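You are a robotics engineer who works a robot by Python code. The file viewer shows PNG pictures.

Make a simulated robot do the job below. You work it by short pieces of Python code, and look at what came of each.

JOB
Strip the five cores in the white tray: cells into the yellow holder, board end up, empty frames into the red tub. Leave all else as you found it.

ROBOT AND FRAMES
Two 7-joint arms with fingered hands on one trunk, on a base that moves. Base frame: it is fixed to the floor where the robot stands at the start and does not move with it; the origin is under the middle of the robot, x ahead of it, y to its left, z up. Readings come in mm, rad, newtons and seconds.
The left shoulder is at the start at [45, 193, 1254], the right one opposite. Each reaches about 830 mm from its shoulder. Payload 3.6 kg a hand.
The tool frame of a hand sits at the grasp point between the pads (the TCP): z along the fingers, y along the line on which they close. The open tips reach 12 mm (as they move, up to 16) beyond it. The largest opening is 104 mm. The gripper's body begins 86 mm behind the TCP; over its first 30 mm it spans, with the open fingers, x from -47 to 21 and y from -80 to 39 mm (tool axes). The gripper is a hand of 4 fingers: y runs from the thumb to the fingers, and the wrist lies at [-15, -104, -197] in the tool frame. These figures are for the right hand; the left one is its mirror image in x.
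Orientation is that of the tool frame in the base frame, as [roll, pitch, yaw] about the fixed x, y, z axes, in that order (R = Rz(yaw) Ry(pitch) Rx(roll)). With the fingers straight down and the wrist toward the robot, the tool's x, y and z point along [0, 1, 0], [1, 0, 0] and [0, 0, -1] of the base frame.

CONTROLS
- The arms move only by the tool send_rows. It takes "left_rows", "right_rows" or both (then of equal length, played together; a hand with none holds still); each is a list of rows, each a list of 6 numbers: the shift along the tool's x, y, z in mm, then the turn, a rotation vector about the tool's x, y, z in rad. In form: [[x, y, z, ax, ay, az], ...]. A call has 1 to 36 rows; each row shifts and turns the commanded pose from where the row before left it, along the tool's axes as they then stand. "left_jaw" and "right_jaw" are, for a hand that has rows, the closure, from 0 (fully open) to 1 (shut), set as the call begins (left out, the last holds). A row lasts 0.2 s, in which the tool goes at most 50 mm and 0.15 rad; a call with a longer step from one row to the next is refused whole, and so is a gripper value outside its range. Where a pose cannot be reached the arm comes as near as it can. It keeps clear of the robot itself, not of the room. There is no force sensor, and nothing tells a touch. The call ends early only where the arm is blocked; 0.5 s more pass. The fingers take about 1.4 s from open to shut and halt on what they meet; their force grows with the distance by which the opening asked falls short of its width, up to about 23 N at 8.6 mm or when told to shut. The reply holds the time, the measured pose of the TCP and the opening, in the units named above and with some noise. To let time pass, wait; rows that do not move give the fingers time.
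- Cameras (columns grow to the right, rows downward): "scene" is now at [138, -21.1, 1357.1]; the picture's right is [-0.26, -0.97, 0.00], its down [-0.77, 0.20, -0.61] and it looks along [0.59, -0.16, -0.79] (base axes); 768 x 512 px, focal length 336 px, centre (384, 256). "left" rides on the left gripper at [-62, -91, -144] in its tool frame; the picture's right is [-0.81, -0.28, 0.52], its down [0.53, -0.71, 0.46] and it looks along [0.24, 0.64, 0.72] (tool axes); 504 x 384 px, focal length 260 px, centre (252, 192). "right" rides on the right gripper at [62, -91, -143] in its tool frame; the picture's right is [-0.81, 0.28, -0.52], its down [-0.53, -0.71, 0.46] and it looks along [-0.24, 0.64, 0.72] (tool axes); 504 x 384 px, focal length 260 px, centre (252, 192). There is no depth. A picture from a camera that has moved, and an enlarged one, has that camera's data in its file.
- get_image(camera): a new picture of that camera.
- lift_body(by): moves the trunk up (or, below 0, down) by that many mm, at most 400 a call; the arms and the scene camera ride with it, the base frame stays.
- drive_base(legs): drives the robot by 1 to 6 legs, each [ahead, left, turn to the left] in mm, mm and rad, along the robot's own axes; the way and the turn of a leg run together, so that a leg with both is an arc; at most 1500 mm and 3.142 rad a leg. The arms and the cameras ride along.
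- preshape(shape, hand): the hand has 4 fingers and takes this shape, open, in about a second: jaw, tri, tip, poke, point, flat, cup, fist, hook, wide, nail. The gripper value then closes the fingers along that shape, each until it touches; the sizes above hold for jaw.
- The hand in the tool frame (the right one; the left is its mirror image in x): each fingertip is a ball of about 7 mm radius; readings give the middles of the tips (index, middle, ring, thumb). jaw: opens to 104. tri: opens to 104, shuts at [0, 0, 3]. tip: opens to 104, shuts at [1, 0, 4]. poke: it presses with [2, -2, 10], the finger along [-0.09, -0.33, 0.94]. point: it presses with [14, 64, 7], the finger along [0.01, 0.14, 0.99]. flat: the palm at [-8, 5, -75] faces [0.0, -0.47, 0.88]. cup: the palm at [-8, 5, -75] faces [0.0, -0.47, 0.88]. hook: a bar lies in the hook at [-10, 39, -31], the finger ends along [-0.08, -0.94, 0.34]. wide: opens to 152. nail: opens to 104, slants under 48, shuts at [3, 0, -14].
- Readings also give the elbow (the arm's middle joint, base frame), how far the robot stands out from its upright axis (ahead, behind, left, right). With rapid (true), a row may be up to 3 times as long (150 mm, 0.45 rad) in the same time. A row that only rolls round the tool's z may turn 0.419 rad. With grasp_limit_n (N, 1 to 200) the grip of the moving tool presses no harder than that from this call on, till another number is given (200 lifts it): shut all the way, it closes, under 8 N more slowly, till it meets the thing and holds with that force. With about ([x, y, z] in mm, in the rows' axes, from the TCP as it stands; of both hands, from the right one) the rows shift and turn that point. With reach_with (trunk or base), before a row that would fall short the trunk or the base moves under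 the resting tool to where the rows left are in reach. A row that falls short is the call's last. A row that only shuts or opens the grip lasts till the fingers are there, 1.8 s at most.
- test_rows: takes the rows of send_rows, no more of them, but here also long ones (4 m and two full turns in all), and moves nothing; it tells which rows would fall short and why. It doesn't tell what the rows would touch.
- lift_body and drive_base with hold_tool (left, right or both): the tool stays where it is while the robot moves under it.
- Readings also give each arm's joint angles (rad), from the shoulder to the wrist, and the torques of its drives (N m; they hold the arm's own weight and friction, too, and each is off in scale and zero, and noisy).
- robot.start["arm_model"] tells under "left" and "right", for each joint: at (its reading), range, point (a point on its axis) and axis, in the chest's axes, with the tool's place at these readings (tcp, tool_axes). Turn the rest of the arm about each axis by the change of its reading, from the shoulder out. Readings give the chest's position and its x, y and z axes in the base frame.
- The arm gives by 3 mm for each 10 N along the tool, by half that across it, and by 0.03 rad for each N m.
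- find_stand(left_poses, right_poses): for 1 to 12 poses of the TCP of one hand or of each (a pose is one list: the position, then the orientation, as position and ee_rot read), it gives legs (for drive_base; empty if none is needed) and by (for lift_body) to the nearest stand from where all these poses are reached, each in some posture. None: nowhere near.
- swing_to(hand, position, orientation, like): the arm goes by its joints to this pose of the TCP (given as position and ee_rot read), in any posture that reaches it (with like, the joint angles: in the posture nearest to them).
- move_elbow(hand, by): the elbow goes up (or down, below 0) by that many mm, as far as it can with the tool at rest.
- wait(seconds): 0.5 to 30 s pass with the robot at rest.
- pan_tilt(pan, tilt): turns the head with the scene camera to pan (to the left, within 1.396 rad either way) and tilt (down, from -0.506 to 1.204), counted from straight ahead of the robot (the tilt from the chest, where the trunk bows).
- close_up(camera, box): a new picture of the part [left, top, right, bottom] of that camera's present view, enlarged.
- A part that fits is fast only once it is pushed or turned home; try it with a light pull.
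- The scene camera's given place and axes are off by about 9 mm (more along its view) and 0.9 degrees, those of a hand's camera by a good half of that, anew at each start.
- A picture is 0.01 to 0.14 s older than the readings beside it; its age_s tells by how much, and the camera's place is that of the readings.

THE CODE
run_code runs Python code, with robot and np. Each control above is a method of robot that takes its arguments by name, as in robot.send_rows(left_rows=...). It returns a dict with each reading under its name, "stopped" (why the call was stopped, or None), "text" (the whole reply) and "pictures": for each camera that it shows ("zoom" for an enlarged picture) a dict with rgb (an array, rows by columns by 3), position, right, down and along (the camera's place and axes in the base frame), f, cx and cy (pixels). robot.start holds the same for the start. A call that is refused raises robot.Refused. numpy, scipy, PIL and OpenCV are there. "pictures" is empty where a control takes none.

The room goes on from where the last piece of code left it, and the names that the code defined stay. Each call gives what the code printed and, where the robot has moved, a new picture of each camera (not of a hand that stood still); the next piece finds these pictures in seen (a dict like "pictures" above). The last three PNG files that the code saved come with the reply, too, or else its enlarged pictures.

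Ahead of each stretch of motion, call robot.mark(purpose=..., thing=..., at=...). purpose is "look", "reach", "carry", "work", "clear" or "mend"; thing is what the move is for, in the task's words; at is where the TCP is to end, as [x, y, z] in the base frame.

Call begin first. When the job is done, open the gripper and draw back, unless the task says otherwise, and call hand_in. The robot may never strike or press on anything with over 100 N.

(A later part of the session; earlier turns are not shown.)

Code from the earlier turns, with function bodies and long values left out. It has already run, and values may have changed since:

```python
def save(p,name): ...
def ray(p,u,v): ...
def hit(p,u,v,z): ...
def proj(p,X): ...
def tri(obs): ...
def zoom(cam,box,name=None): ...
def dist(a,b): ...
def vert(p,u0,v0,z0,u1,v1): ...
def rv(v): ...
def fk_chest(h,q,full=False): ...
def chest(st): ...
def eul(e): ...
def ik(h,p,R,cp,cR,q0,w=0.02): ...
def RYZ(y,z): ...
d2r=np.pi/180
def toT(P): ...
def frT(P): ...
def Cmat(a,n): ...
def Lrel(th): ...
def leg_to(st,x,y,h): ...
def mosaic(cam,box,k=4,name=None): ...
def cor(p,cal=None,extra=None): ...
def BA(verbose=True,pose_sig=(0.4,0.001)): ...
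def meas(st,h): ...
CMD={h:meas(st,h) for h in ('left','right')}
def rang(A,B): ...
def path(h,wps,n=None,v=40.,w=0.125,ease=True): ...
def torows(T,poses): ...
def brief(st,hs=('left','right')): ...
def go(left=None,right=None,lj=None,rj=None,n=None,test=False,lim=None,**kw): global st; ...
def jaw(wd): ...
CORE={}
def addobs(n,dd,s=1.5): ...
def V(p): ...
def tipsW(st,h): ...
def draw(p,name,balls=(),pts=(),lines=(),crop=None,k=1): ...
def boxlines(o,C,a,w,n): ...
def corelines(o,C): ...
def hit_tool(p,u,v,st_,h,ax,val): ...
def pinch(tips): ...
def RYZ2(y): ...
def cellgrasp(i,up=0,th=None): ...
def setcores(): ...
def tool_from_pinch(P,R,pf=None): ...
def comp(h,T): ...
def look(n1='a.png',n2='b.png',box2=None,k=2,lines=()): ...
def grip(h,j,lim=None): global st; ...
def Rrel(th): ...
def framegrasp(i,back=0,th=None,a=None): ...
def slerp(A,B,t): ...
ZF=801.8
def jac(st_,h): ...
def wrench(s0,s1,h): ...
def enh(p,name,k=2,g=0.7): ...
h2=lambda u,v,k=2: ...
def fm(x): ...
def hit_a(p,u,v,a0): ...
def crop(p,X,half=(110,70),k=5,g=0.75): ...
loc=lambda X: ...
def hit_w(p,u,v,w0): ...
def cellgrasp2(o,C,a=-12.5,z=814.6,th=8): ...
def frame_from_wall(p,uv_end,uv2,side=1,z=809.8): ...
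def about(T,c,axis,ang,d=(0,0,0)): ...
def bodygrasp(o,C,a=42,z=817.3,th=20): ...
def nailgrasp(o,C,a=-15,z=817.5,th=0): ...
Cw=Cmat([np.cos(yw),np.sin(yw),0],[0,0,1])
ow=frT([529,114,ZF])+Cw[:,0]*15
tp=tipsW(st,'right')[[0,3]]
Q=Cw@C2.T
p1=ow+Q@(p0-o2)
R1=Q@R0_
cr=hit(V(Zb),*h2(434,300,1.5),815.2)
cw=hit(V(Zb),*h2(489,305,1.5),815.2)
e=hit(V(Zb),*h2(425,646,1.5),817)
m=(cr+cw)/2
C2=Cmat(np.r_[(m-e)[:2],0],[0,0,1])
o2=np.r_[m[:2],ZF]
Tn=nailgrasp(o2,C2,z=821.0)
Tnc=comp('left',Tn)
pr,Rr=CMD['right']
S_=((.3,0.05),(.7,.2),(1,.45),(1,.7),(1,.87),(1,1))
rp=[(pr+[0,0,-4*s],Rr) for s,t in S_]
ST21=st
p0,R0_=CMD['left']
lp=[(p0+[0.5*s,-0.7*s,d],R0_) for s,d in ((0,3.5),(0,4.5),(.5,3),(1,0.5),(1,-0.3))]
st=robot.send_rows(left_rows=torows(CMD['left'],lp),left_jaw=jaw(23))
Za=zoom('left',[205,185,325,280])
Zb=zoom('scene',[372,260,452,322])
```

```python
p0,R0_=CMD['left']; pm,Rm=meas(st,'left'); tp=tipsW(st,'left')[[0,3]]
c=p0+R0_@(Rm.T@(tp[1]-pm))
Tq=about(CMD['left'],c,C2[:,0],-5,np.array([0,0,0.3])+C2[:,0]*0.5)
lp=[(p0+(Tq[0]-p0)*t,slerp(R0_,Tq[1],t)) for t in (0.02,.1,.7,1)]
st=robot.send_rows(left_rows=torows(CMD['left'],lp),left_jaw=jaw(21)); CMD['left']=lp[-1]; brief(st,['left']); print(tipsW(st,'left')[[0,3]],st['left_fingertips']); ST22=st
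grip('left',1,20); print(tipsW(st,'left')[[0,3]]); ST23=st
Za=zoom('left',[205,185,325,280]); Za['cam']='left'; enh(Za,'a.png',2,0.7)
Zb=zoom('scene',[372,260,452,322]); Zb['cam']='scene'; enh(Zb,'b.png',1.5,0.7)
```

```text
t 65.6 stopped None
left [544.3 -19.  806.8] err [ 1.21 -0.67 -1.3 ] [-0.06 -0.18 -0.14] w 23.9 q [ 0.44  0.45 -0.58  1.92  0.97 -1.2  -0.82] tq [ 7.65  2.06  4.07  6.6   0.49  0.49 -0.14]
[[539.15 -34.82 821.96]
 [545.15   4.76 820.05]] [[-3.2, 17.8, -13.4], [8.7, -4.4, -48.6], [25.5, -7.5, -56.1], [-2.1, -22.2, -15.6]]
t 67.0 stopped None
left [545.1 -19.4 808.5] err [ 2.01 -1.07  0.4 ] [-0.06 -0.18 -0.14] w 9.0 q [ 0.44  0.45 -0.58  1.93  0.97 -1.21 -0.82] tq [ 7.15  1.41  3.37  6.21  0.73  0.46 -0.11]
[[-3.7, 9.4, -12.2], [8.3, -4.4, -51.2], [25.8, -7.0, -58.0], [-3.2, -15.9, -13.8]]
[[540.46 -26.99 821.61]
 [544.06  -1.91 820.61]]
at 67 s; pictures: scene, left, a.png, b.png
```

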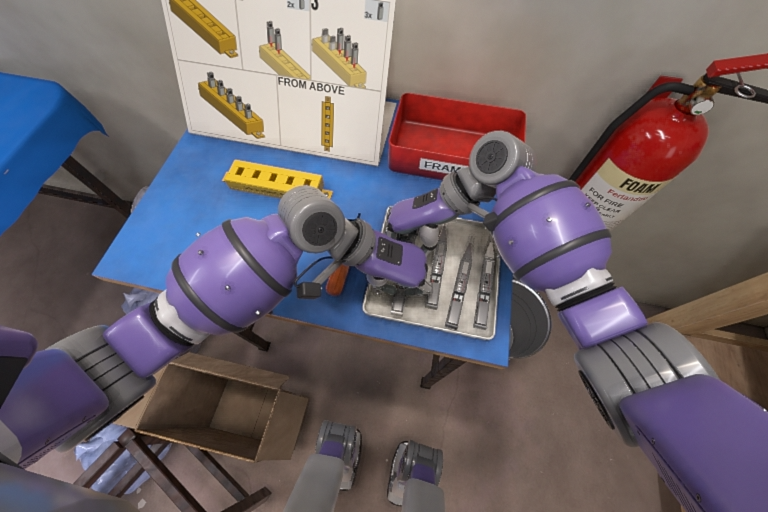

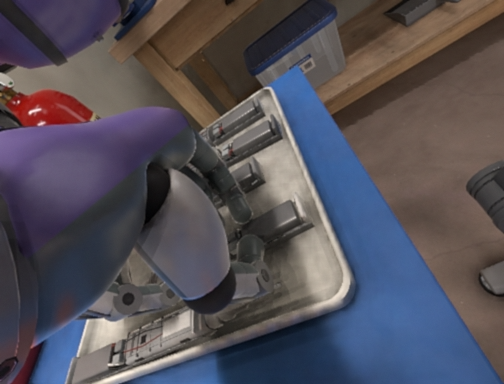

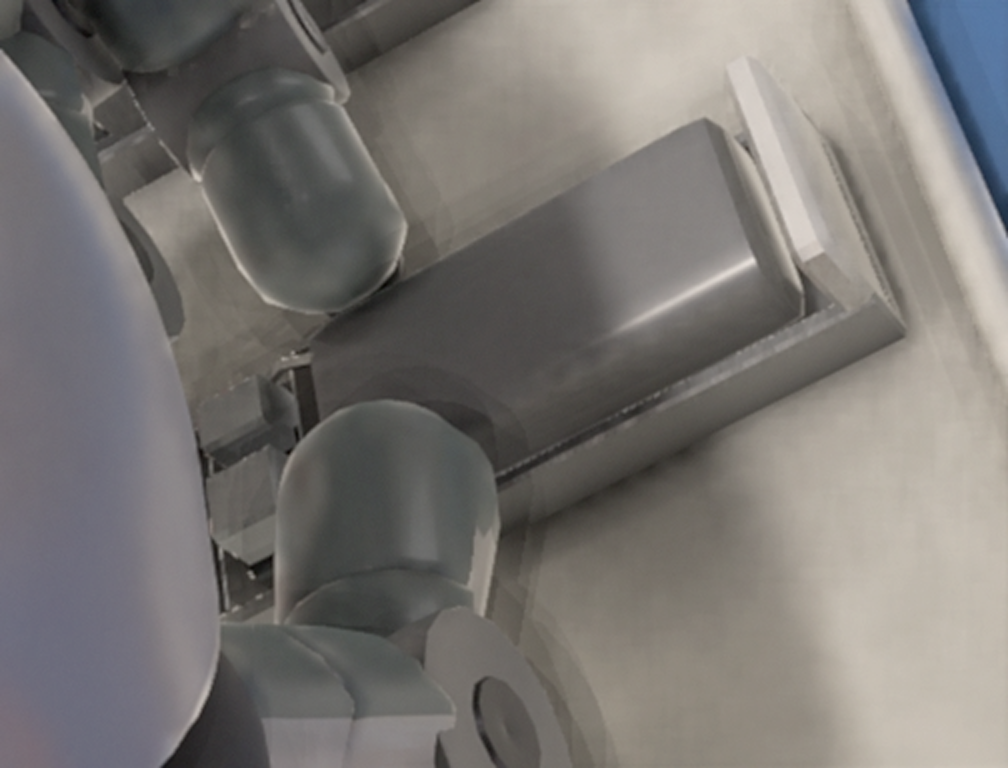

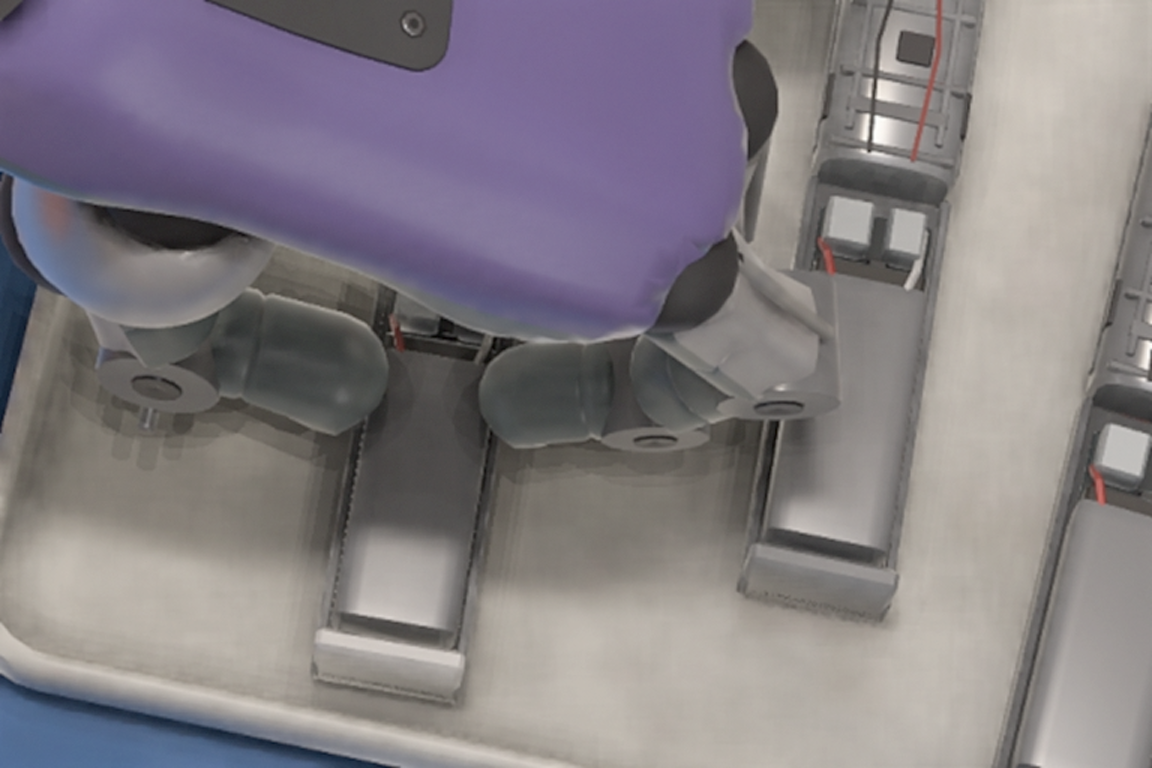

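```python
pr,Rr=CMD['right']; pl,Rl=CMD['left']
robot.mark(purpose="work",thing="pull the cell out of its frame",at=[float(v) for v in pl+[0,0,12]])
lp=[(pl+[0,0,d],Rl) for d in (0,1.5,4,7,10)]
rp=[(pr+[0,0,d],Rr) for d in (-3,-6,-8,-9,-9)]
st=robot.send_rows(left_rows=torows(CMD['left'],lp),right_rows=torows(CMD['right'],rp)); CMD['left']=lp[-1]; CMD['right']=rp[-1]; brief(st)
print('L',wrench(ST22,st,'left')[0],'R',wrench(ST21,st,'right')[0],st['left_fingertips'],st['right_fingertips'],tipsW(st,'left')[[0,3]])
Za=zoom('left',[205,185,325,280]); Za['cam']='left'; enh(Za,'a.png',2,0.7)
Zb=zoom('scene',[372,260,452,322]); Zb['cam']='scene'; enh(Zb,'b.png',1.5,0.7)
R8=mosaic('right',[80,150,380,330],4,'c.png')
```

```text
t 68.5 stopped None
left [542.6 -20.9 817.1] err [-0.49 -2.57 -1.  ] [-0.12 -0.17 -0.14] w 0.0 q [ 0.44  0.45 -0.58  1.95  0.97 -1.22 -0.8 ] tq [ 7.76  2.56  4.13  6.11  0.6   0.44 -0.18]
right [598.2 -26.1 815.8] err [1.89 1.13 9.41] [ 0.43 -0.35  0.13] w 17.6 q [ 0.87  0.17 -0.68  1.31  1.18 -1.54 -0.88] tq [ 5.16  1.26 -0.69  0.68 -1.47  1.27 -0.37]
L [ 0.11 -0.21  0.17] R [-2.91 -3.21 17.8 ] [[-4.8, 0.7, -16.1], [7.1, -2.6, -56.9], [24.9, -5.2, -64.4], [-2.8, -9.4, -16.8]] [[1.3, 13.8, 3.0], [-8.6, -3.0, -57.3], [-24.6, -4.1, -65.0], [2.2, -15.4, 2.1]] [[537.99 -19.35 833.2 ]
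 [541.21  -9.56 832.84]]
at 68 s; pictures: scene, left, a.png, b.png, c.png
```

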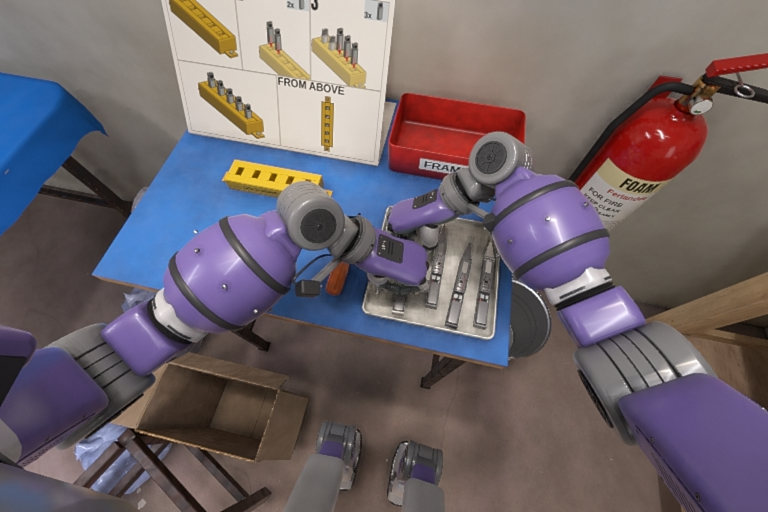

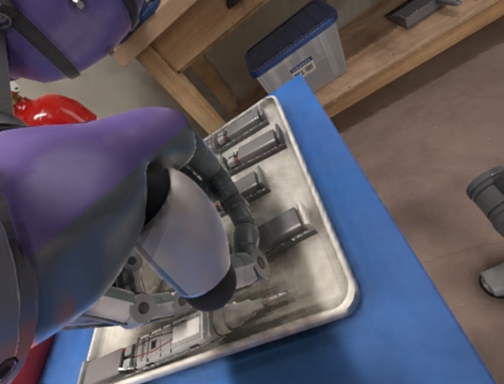

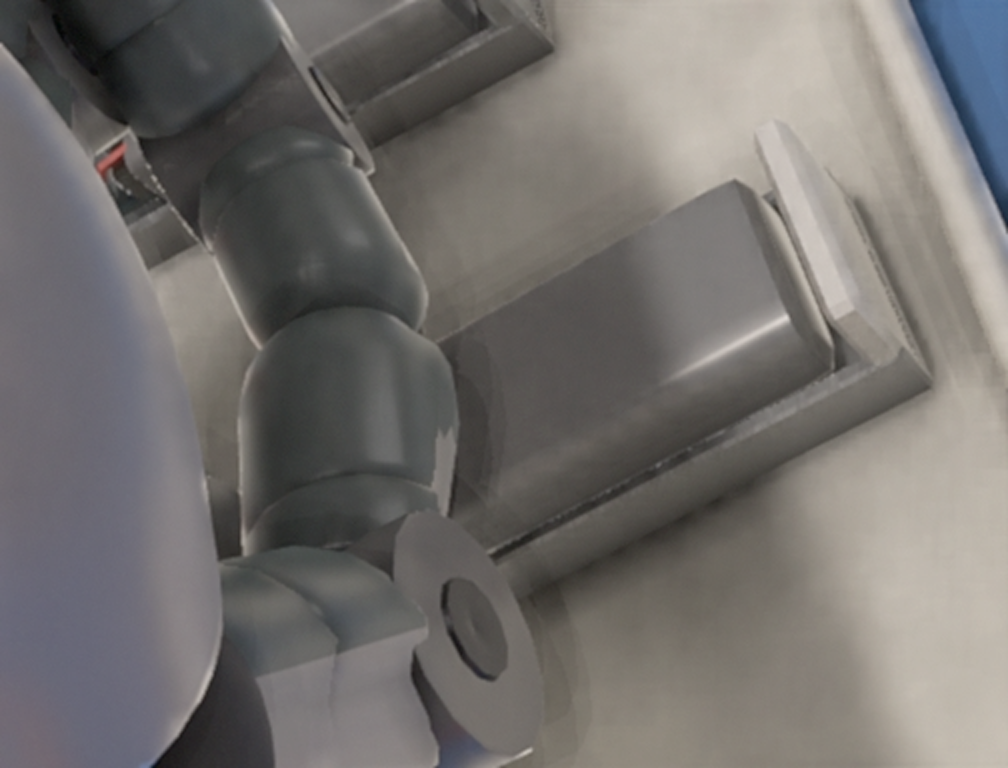

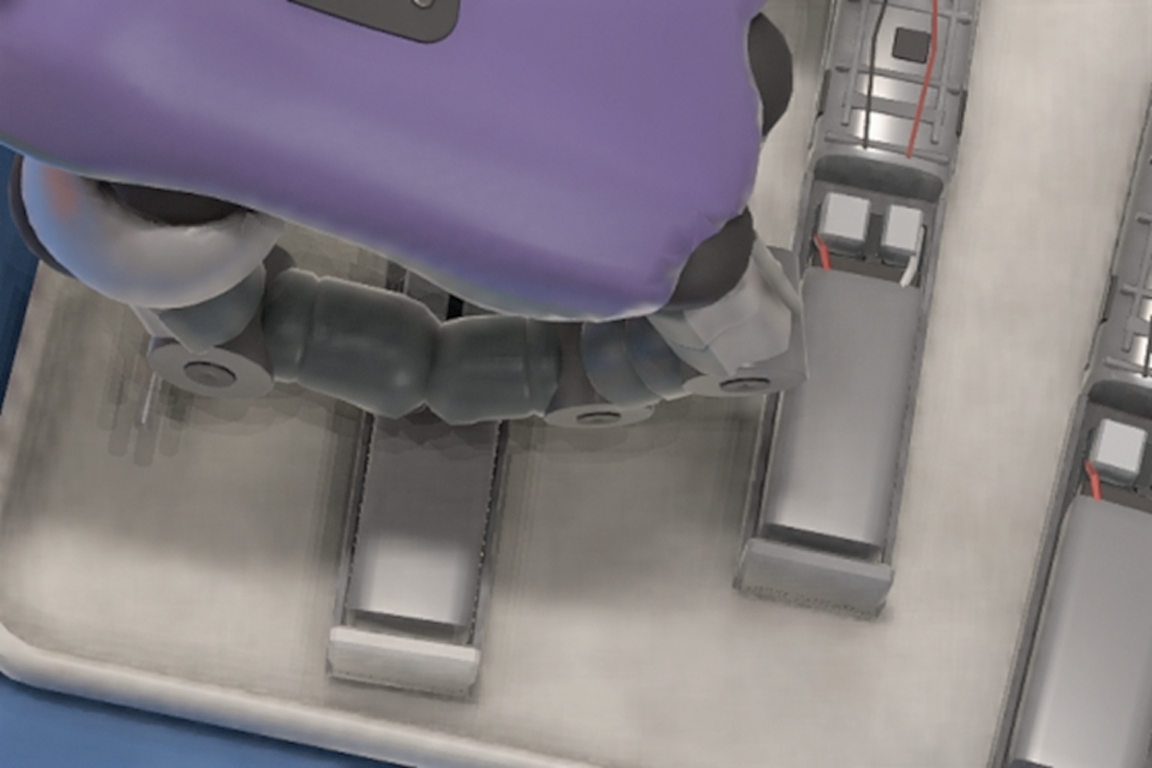

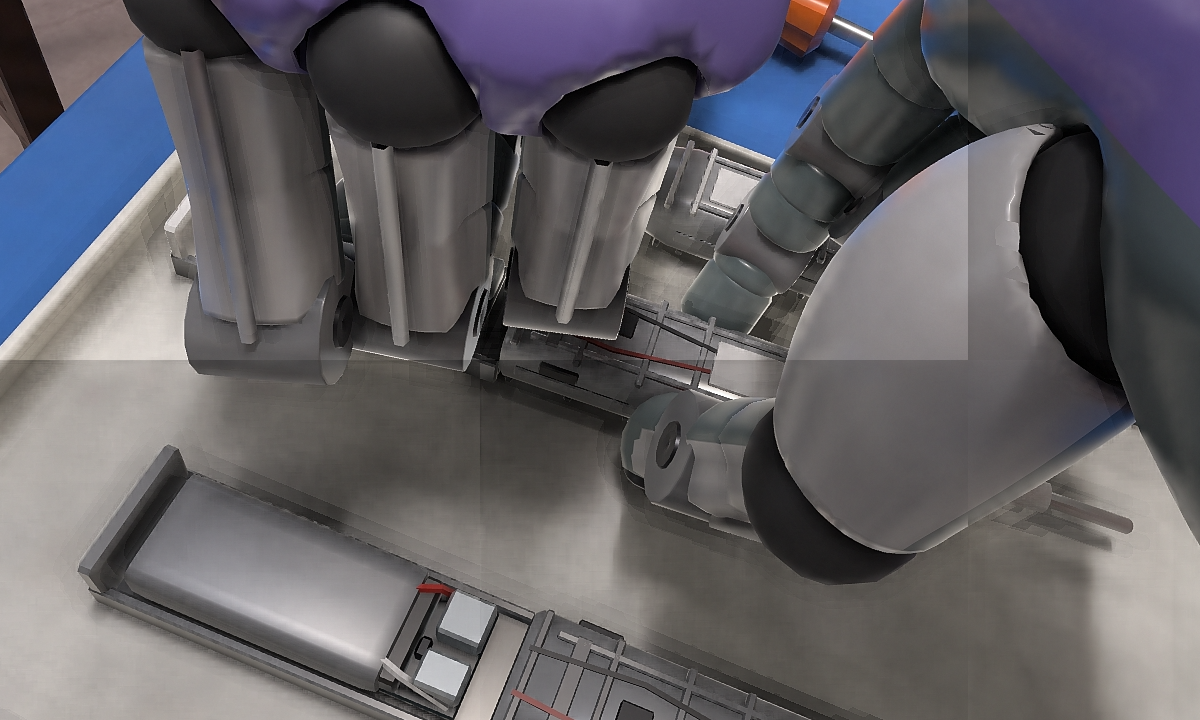

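```python
robot.mark(purpose="mend",thing="grip the cell anew with three fingers",at=[537.,-17.,817.])
pr,Rr=CMD['right']; pl,Rl=CMD['left']
yw=-11*d2r; Cn=Cmat([np.cos(yw),np.sin(yw),0],[0,0,1]); Rl2=Cn@Lrel(0)
lp=[(pl+np.array([-3,1,0])*t+[0,0,20*t],slerp(Rl,Rl2,t)) for t in (.1,.3,.55,.8,.95,1,1)]
rp=[(pr+[0,0,d],Rr) for d in (4,8,9,12,21,29,32)]
st=robot.send_rows(left_rows=torows(CMD['left'],lp),right_rows=torows(CMD['right'],rp),right_jaw=jaw(25)); CMD['left']=lp[-1]; CMD['right']=rp[-1]; brief(st)
st=robot.preshape(shape='tri',hand='left'); print(st['left_fingertips'])
Za=zoom('left',[215,185,345,300]); Za['cam']='left'; enh(Za,'a.png',2,0.8)
Zb=zoom('scene',[372,260,452,322]); Zb['cam']='scene'; enh(Zb,'b.png',1.5,0.8)
R8=mosaic('right',[80,150,380,330],4,'c.png')
```

```text
t 71.1 stopped None
left [542.5 -18.7 837.3] err [ 2.41 -1.37 -0.8 ] [ 0.05 -0.24  0.06] w 0.0 q [ 0.53  0.44 -0.64  2.01  0.92 -1.37 -0.72] tq [ 8.46  1.09  4.44  6.09  0.52  0.42 -0.14]
right [596.7 -26.8 837.9] err [ 0.39  0.43 -0.49] [-0.16 -0.22  0.01] w 23.4 q [ 0.88  0.19 -0.67  1.39  1.18 -1.58 -0.81] tq [ 9.86 -2.13  3.91  4.34  0.66  0.31 -0.03]
[[-7.3, 56.0, 2.7], [9.6, 55.5, 2.4], [25.3, -7.5, -57.2], [-0.5, -57.3, 3.2]]
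at 72 s; pictures: scene, right, left, a.png, b.png, c.png
```

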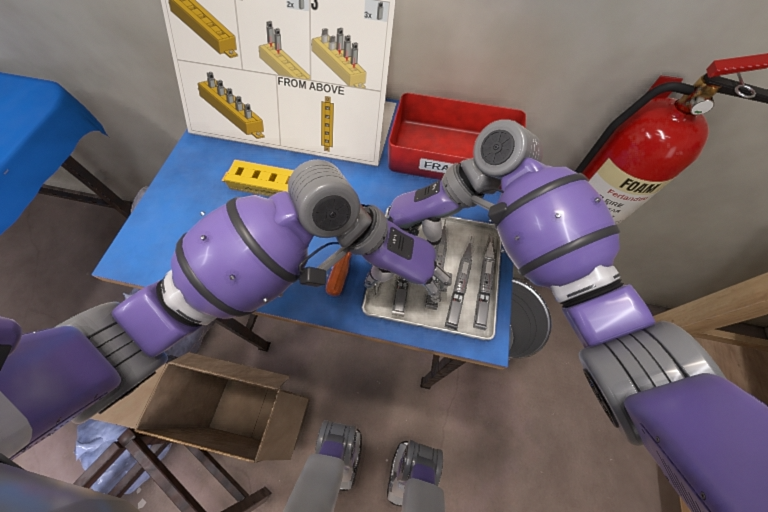

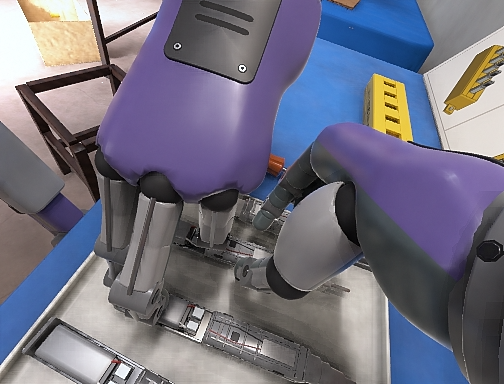

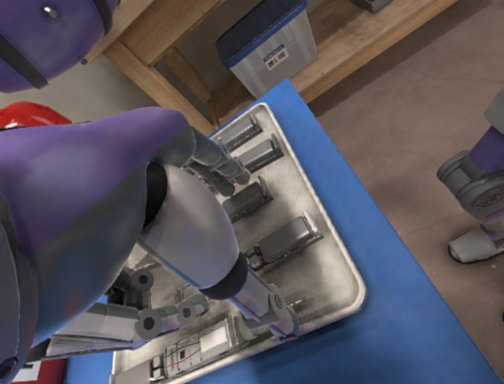

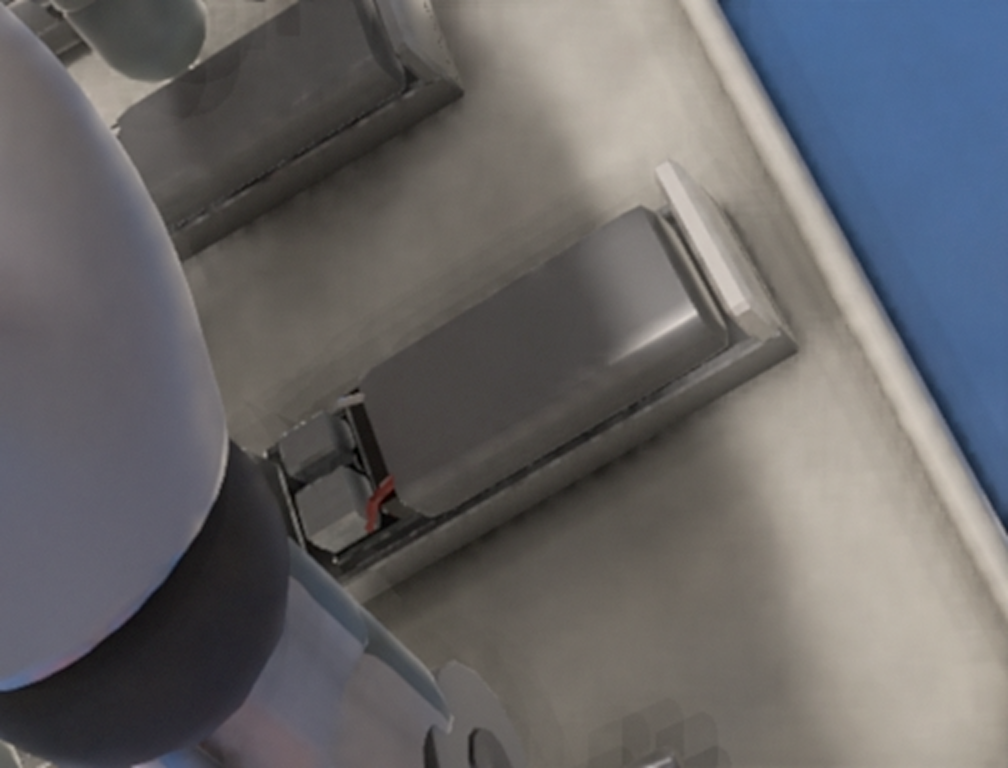

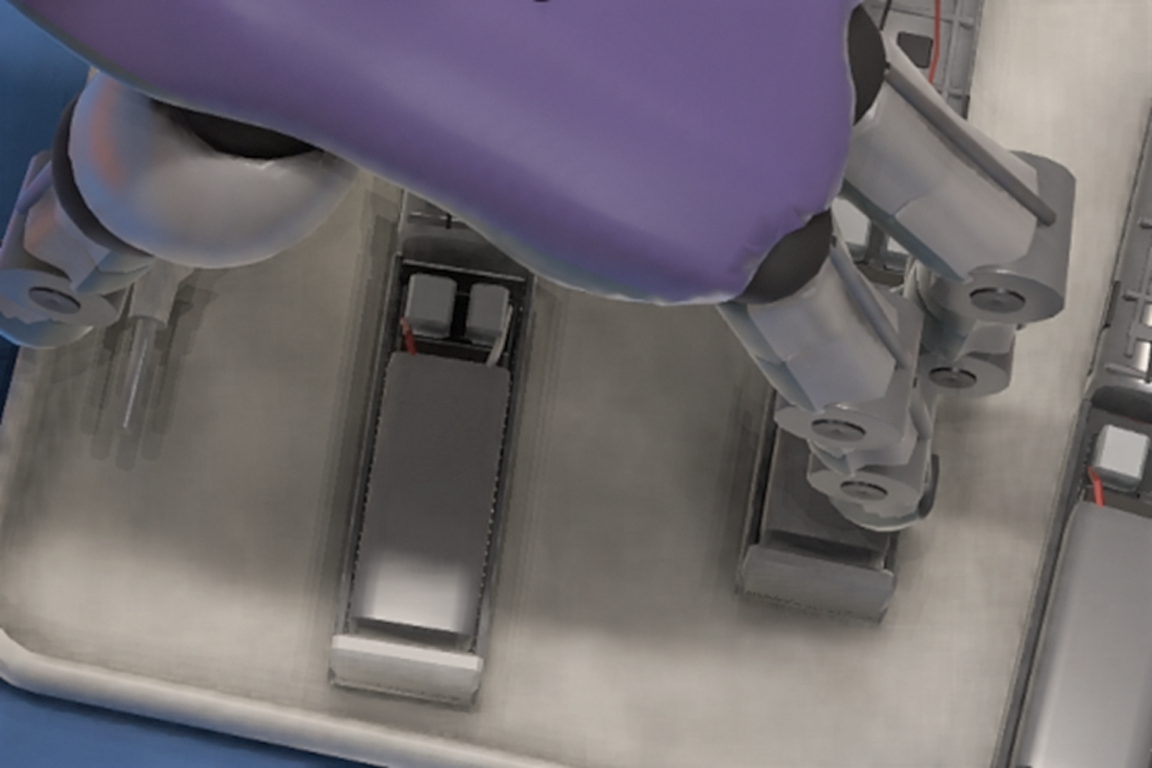

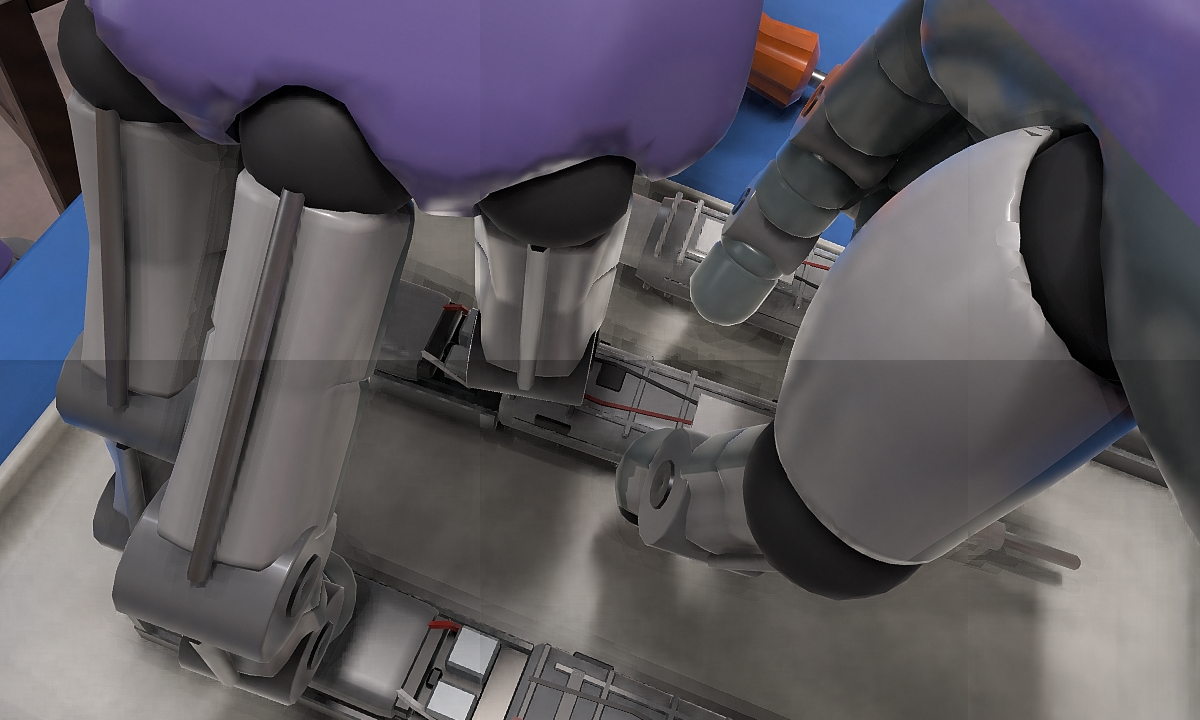

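```python
def core_from_scene(Z,r_,w_,e_,k=1.5):
    cr=hit(V(Z),*h2(*r_,k),815.2); cw=hit(V(Z),*h2(*w_,k),815.2); e=hit(V(Z),*h2(*e_,k),817)
    m=(cr+cw)/2; C=Cmat(np.r_[(m-e)[:2],0],[0,0,1]); print(m,np.degrees(np.arctan2(C[1,0],C[0,0])),np.linalg.norm((m-e)[:2])); return np.r_[m[:2],ZF],C
o2,C2=core_from_scene(Zb,(431,300),(487,307),(407,650)); CORE[2]=(o2,C2)
print(C2.T@(hit(V(R8),611,376,818.5)-o2),C2.T@(hit(V(R8),1077,563,810.5)-o2))
PT3=(np.array([0.3,-0.3,3.4]),RYZ2(np.array([0,28,1.2])))
def trigrasp(o,C,a=-21,z=812.8,th=0): return tool_from_pinch(np.array([*(o+C@np.array([a,0,0]))[:2],z]),C@Lrel(th),PT3)
TL=trigrasp(o2,C2); TR=bodygrasp(o2,C2,a=40,z=822.0,th=18); print(TL[0],TR[0])
TLc=comp('left',TL); TRc=comp('right',TR)
def blend(T0,T1,S): return [(T0[0]+(T1[0]-T0[0])*np.array([s,s,t]),slerp(T0[1],T1[1],s)) for s,t in S]
def play(lp=None,rp=None,lj=None,rj=None,lim=None,rapid=False):
    global st
    a={}
    if lp: a['left_rows']=torows(CMD['left'],lp)
    if rp: a['right_rows']=torows(CMD['right'],rp)
    if lj is not None: a['left_jaw']=lj
    if rj is not None: a['right_jaw']=rj
    if lim: a['grasp_limit_n']=lim
    if rapid: a['rapid']=True
    st=robot.send_rows(**a)
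    if lp: CMD['left']=lp[-1]
    if rp: CMD['right']=rp[-1]
    if st['stopped']: print(st['text'])
    brief(st,[h for h,x in (('left',lp),('right',rp)) if x])
ST24=st
play(blend(CMD['left'],TLc,((.15,0),(.4,0),(.7,0),(.9,0.02),(1,0.1),(1,.35),(1,.65),(1,.9),(1,1))),blend(CMD['right'],TRc,((.3,0),(.7,0),(1,0),(1,0.1),(1,0.3),(1,.55),(1,.8),(1,.95),(1,1))),jaw(23),jaw(4))
print(tipsW(st,'left')[[0,1,3]],tipsW(st,'right')[[0,3]],wrench(ST24,st,'right')[0],wrench(ST24,st,'left')[0]); ST25=st
Za=zoom('left',[205,185,325,280]); Za['cam']='left'; enh(Za,'a.png',2,0.7)
Zb=zoom('scene',[372,260,452,322]); Zb['cam']='scene'; enh(Zb,'b.png',1.5,0.7)
R8=mosaic('right',[80,150,380,330],4,'c.png')
```

```text
[555.4  -18.65 815.2 ] -10.707541002309291 49.466847321435594
[25.74  1.08 16.7 ] [122.58  -0.16   8.7 ]
[534.44 -14.84 816.21] [595.77 -26.28 825.33]
t 74.3 stopped None
left [533.1 -14.7 817.5] err [ 1.06 -1.23  0.39] [ 0.29  0.06 -0.24] w 21.4 q [ 0.46  0.45 -0.61  1.98  0.94 -1.3  -0.8 ] tq [ 7.9   2.19  3.96  5.78  0.36  0.26 -0.18]
right [596.3 -25.4 828.9] err [0.72 0.81 2.48] [-0.05  0.16 -0.04] w 4.8 q [ 0.87  0.19 -0.69  1.38  1.17 -1.56 -0.86] tq [ 8.4  -1.3   2.48  3.49  0.04  0.58 -0.11]
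[[521.83 -32.19 812.63]
 [537.88 -34.01 814.28]
 [536.4    2.95 813.57]] [[595.99 -17.6  824.85]
 [593.09 -34.36 826.01]] [-1.06 -1.64  6.68] [ 0.14 -0.    2.25]
at 74 s; pictures: scene, right, left, a.png, b.png, c.png
```

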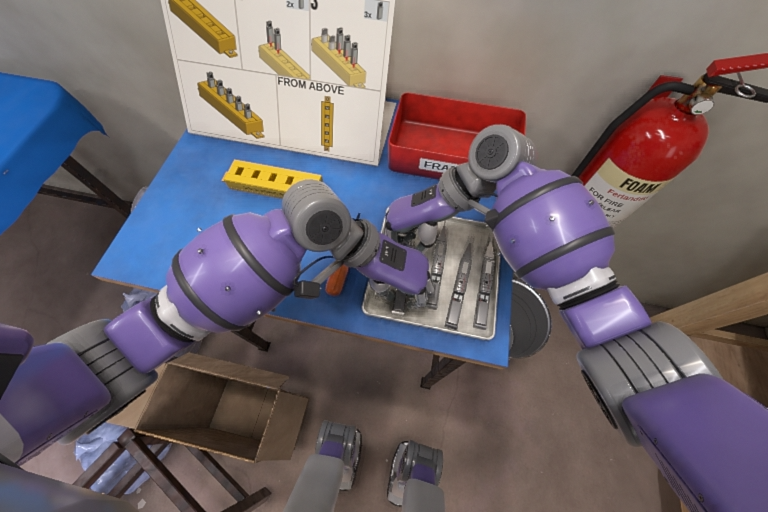

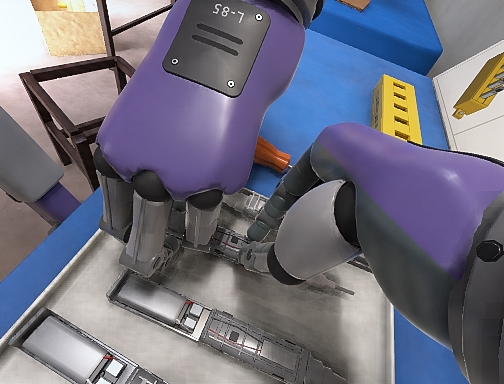

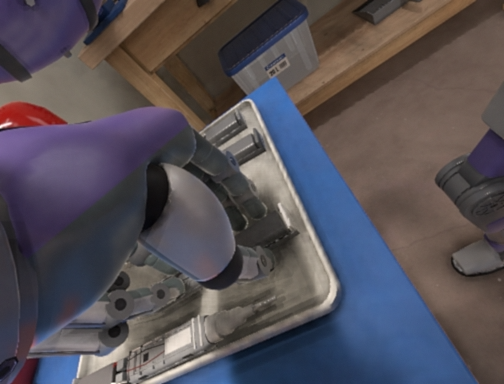

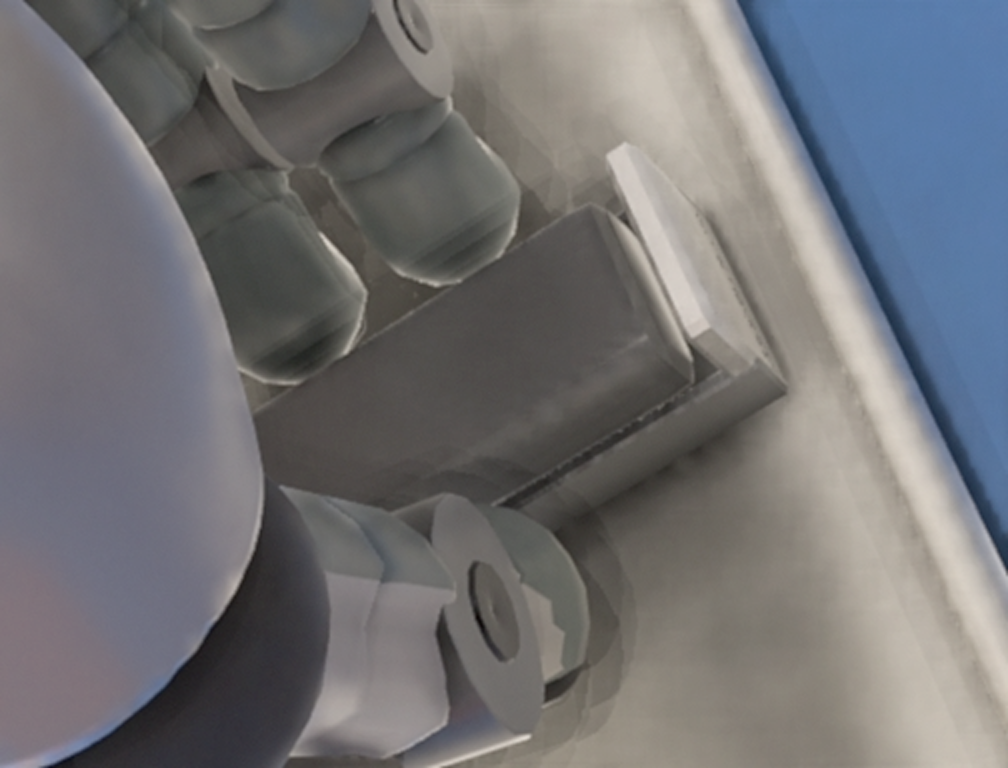

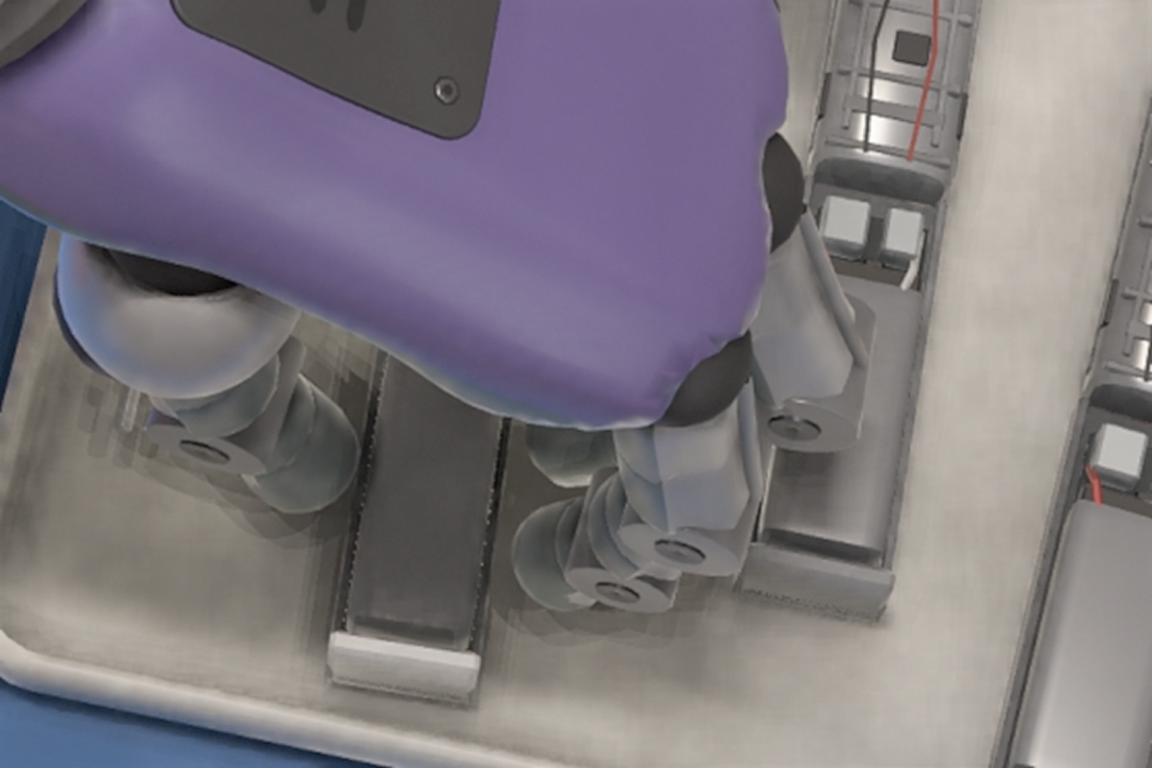

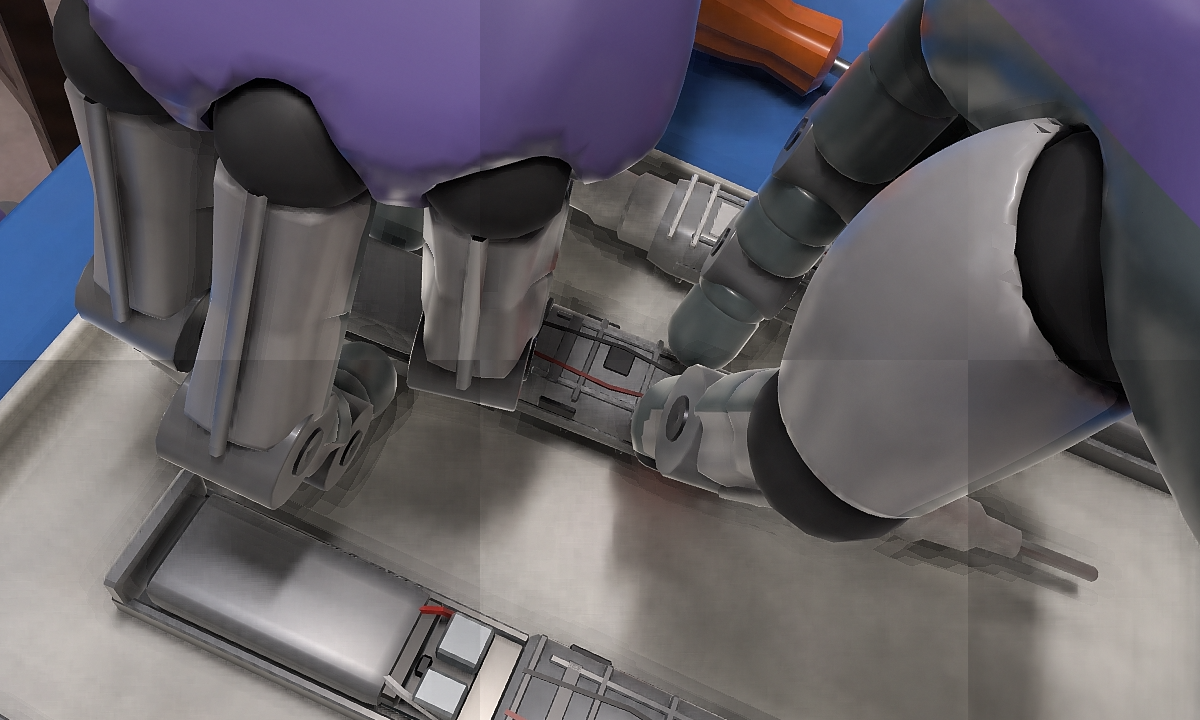

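```python
pl,Rl=CMD['left']; pr,Rr=CMD['right']
play([(pl+[0.5,0.7,d],Rl) for d in (2,3.4)],[(pr+[0,0,d],Rr) for d in (-5,-9)])
ST26=st; print(tipsW(st,'left')[[0,1,3]])
grip('left',1,200); print(tipsW(st,'left')[[0,1,3]],wrench(ST24,st,'right')[0]); ST27=st
Za=zoom('left',[205,185,325,280]); Za['cam']='left'; enh(Za,'a.png',2,0.7)
Zb=zoom('scene',[372,260,452,322]); Zb['cam']='scene'; enh(Zb,'b.png',1.5,0.7)
```

```text
t 76.0 stopped None
left [533.8 -13.6 818.9] err [ 1.26 -0.83 -1.61] [ 0.28  0.   -0.24] w 25.0 q [ 0.47  0.46 -0.61  1.98  0.95 -1.31 -0.79] tq [ 8.24  1.15  4.35  6.01  0.66  0.34 -0.21]
right [597.6 -25.  827.1] err [2.02 1.21 9.68] [ 0.08 -0.04  0.13] w 7.8 q [ 0.88  0.18 -0.69  1.36  1.17 -1.56 -0.87] tq [ 3.91  1.19 -1.65  0.39 -1.51  0.9  -0.43]
[[522.54 -31.11 815.82]
 [538.59 -32.91 815.69]
 [537.64   5.75 814.3 ]]
t 77.0 stopped None
left [532.8 -14.1 818.2] err [ 0.26 -1.33 -2.31] [ 0.28  0.   -0.24] w 14.8 q [ 0.47  0.45 -0.61  1.98  0.95 -1.31 -0.79] tq [ 7.93  2.33  4.4   6.22  0.44  0.45 -0.2 ]
[[-8.6, 12.8, 4.7], [9.5, 12.6, 4.6], [24.7, -7.2, -57.5], [0.4, -14.3, 1.9]]
[[521.86 -25.2  814.07]
 [539.67 -28.45 814.07]
 [535.89  -0.22 815.72]] [ 0.61 -3.04 20.93]
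at 77 s; pictures: scene, left, a.png, b.png
```

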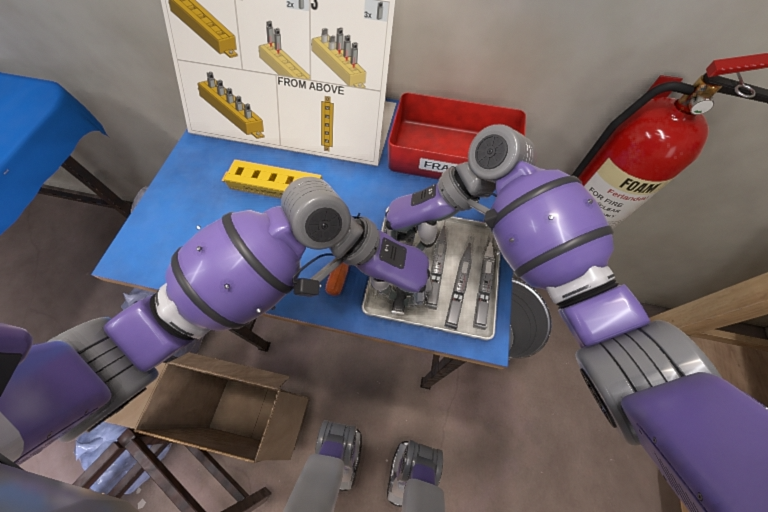

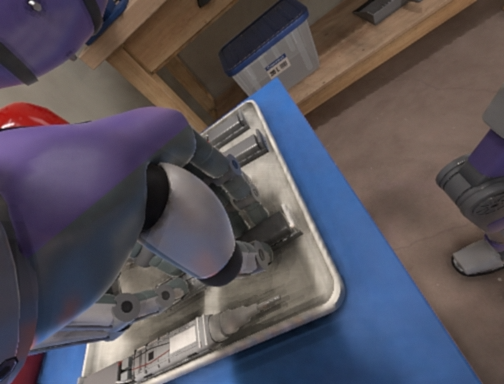

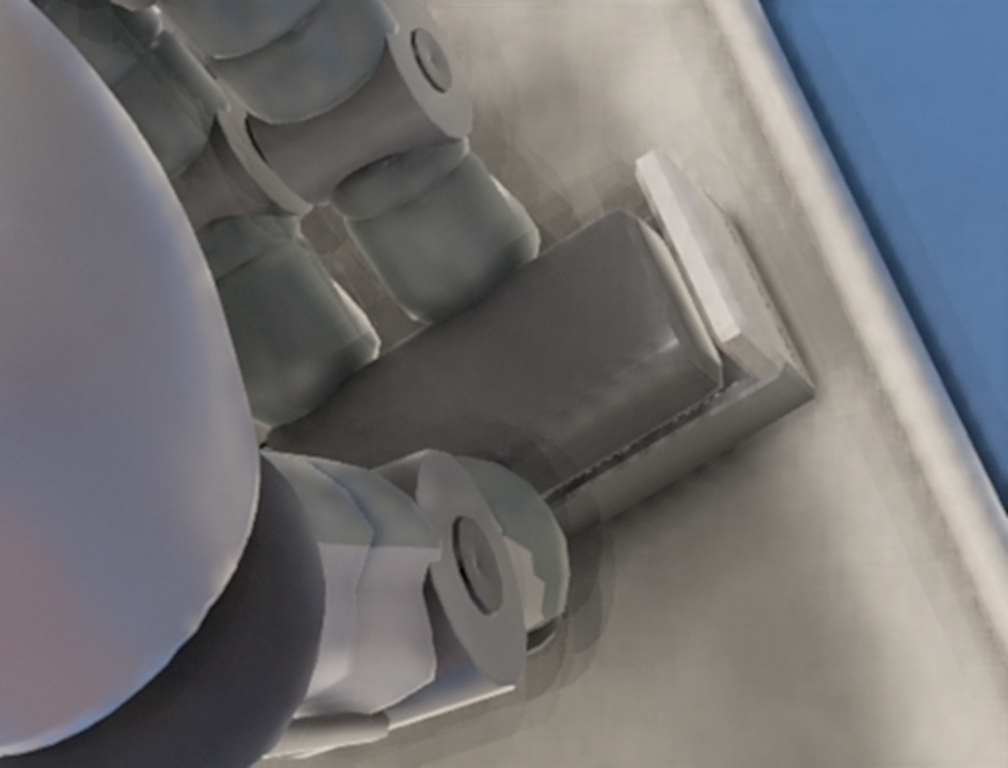

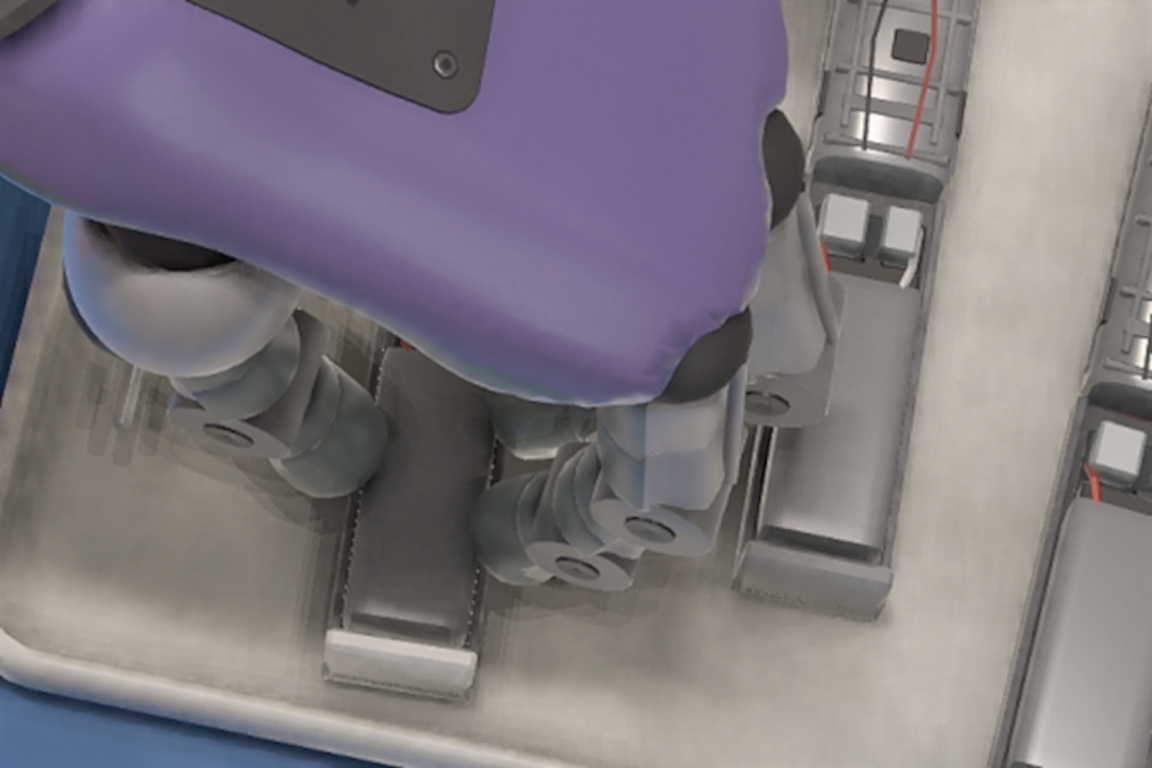

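```python
pl,Rl=CMD['left']; pr,Rr=CMD['right']
robot.mark(purpose="work",thing="pull the cell out of its frame",at=[float(v) for v in pl+[0,0,12]])
play([(pl+[0,0,d],Rl) for d in (0.5,3,6)],[(pr+[0,0,d],Rr) for d in (-3,-4,-4)])
def status():
    print(tipsW(st,'left')[[0,1,3]],st['left_fingertips'],'L',wrench(ST26,st,'left')[0],'R',wrench(ST24,st,'right')[0])
    global Za,Zb
    Za=zoom('left',[205,185,325,280]); Za['cam']='left'; enh(Za,'a.png',2,0.7)
    Zb=zoom('scene',[372,260,452,322]); Zb['cam']='scene'; enh(Zb,'b.png',1.5,0.7)
status()
```

```text
t 78.2 stopped None
left [532.7 -14.5 825.4] err [ 0.16 -1.73 -1.11] [ 0.07 -0.19  0.11] w 9.9 q [ 0.47  0.46 -0.61  2.    0.95 -1.32 -0.78] tq [ 7.11  1.38  3.71  7.45  0.89  0.44 -0.14]
right [599.  -23.9 826.6] err [ 3.42  2.31 13.18] [ 0.17 -0.12  0.16] w 7.2 q [ 0.88  0.18 -0.69  1.36  1.17 -1.55 -0.87] tq [ 1.69  3.24 -3.51 -0.83 -2.3   0.57 -0.5 ]
[[524.18 -19.77 824.2 ]
 [538.63 -25.7  823.12]
 [534.33  -6.91 824.26]] [[-7.4, 6.7, 1.5], [7.9, 9.8, 2.7], [25.4, -5.1, -65.0], [0.2, -7.8, 0.8]] L [ 1.14  0.44 -1.21] R [-0.09 -3.67 28.4 ]
at 78 s; pictures: scene, left, a.png, b.png
```

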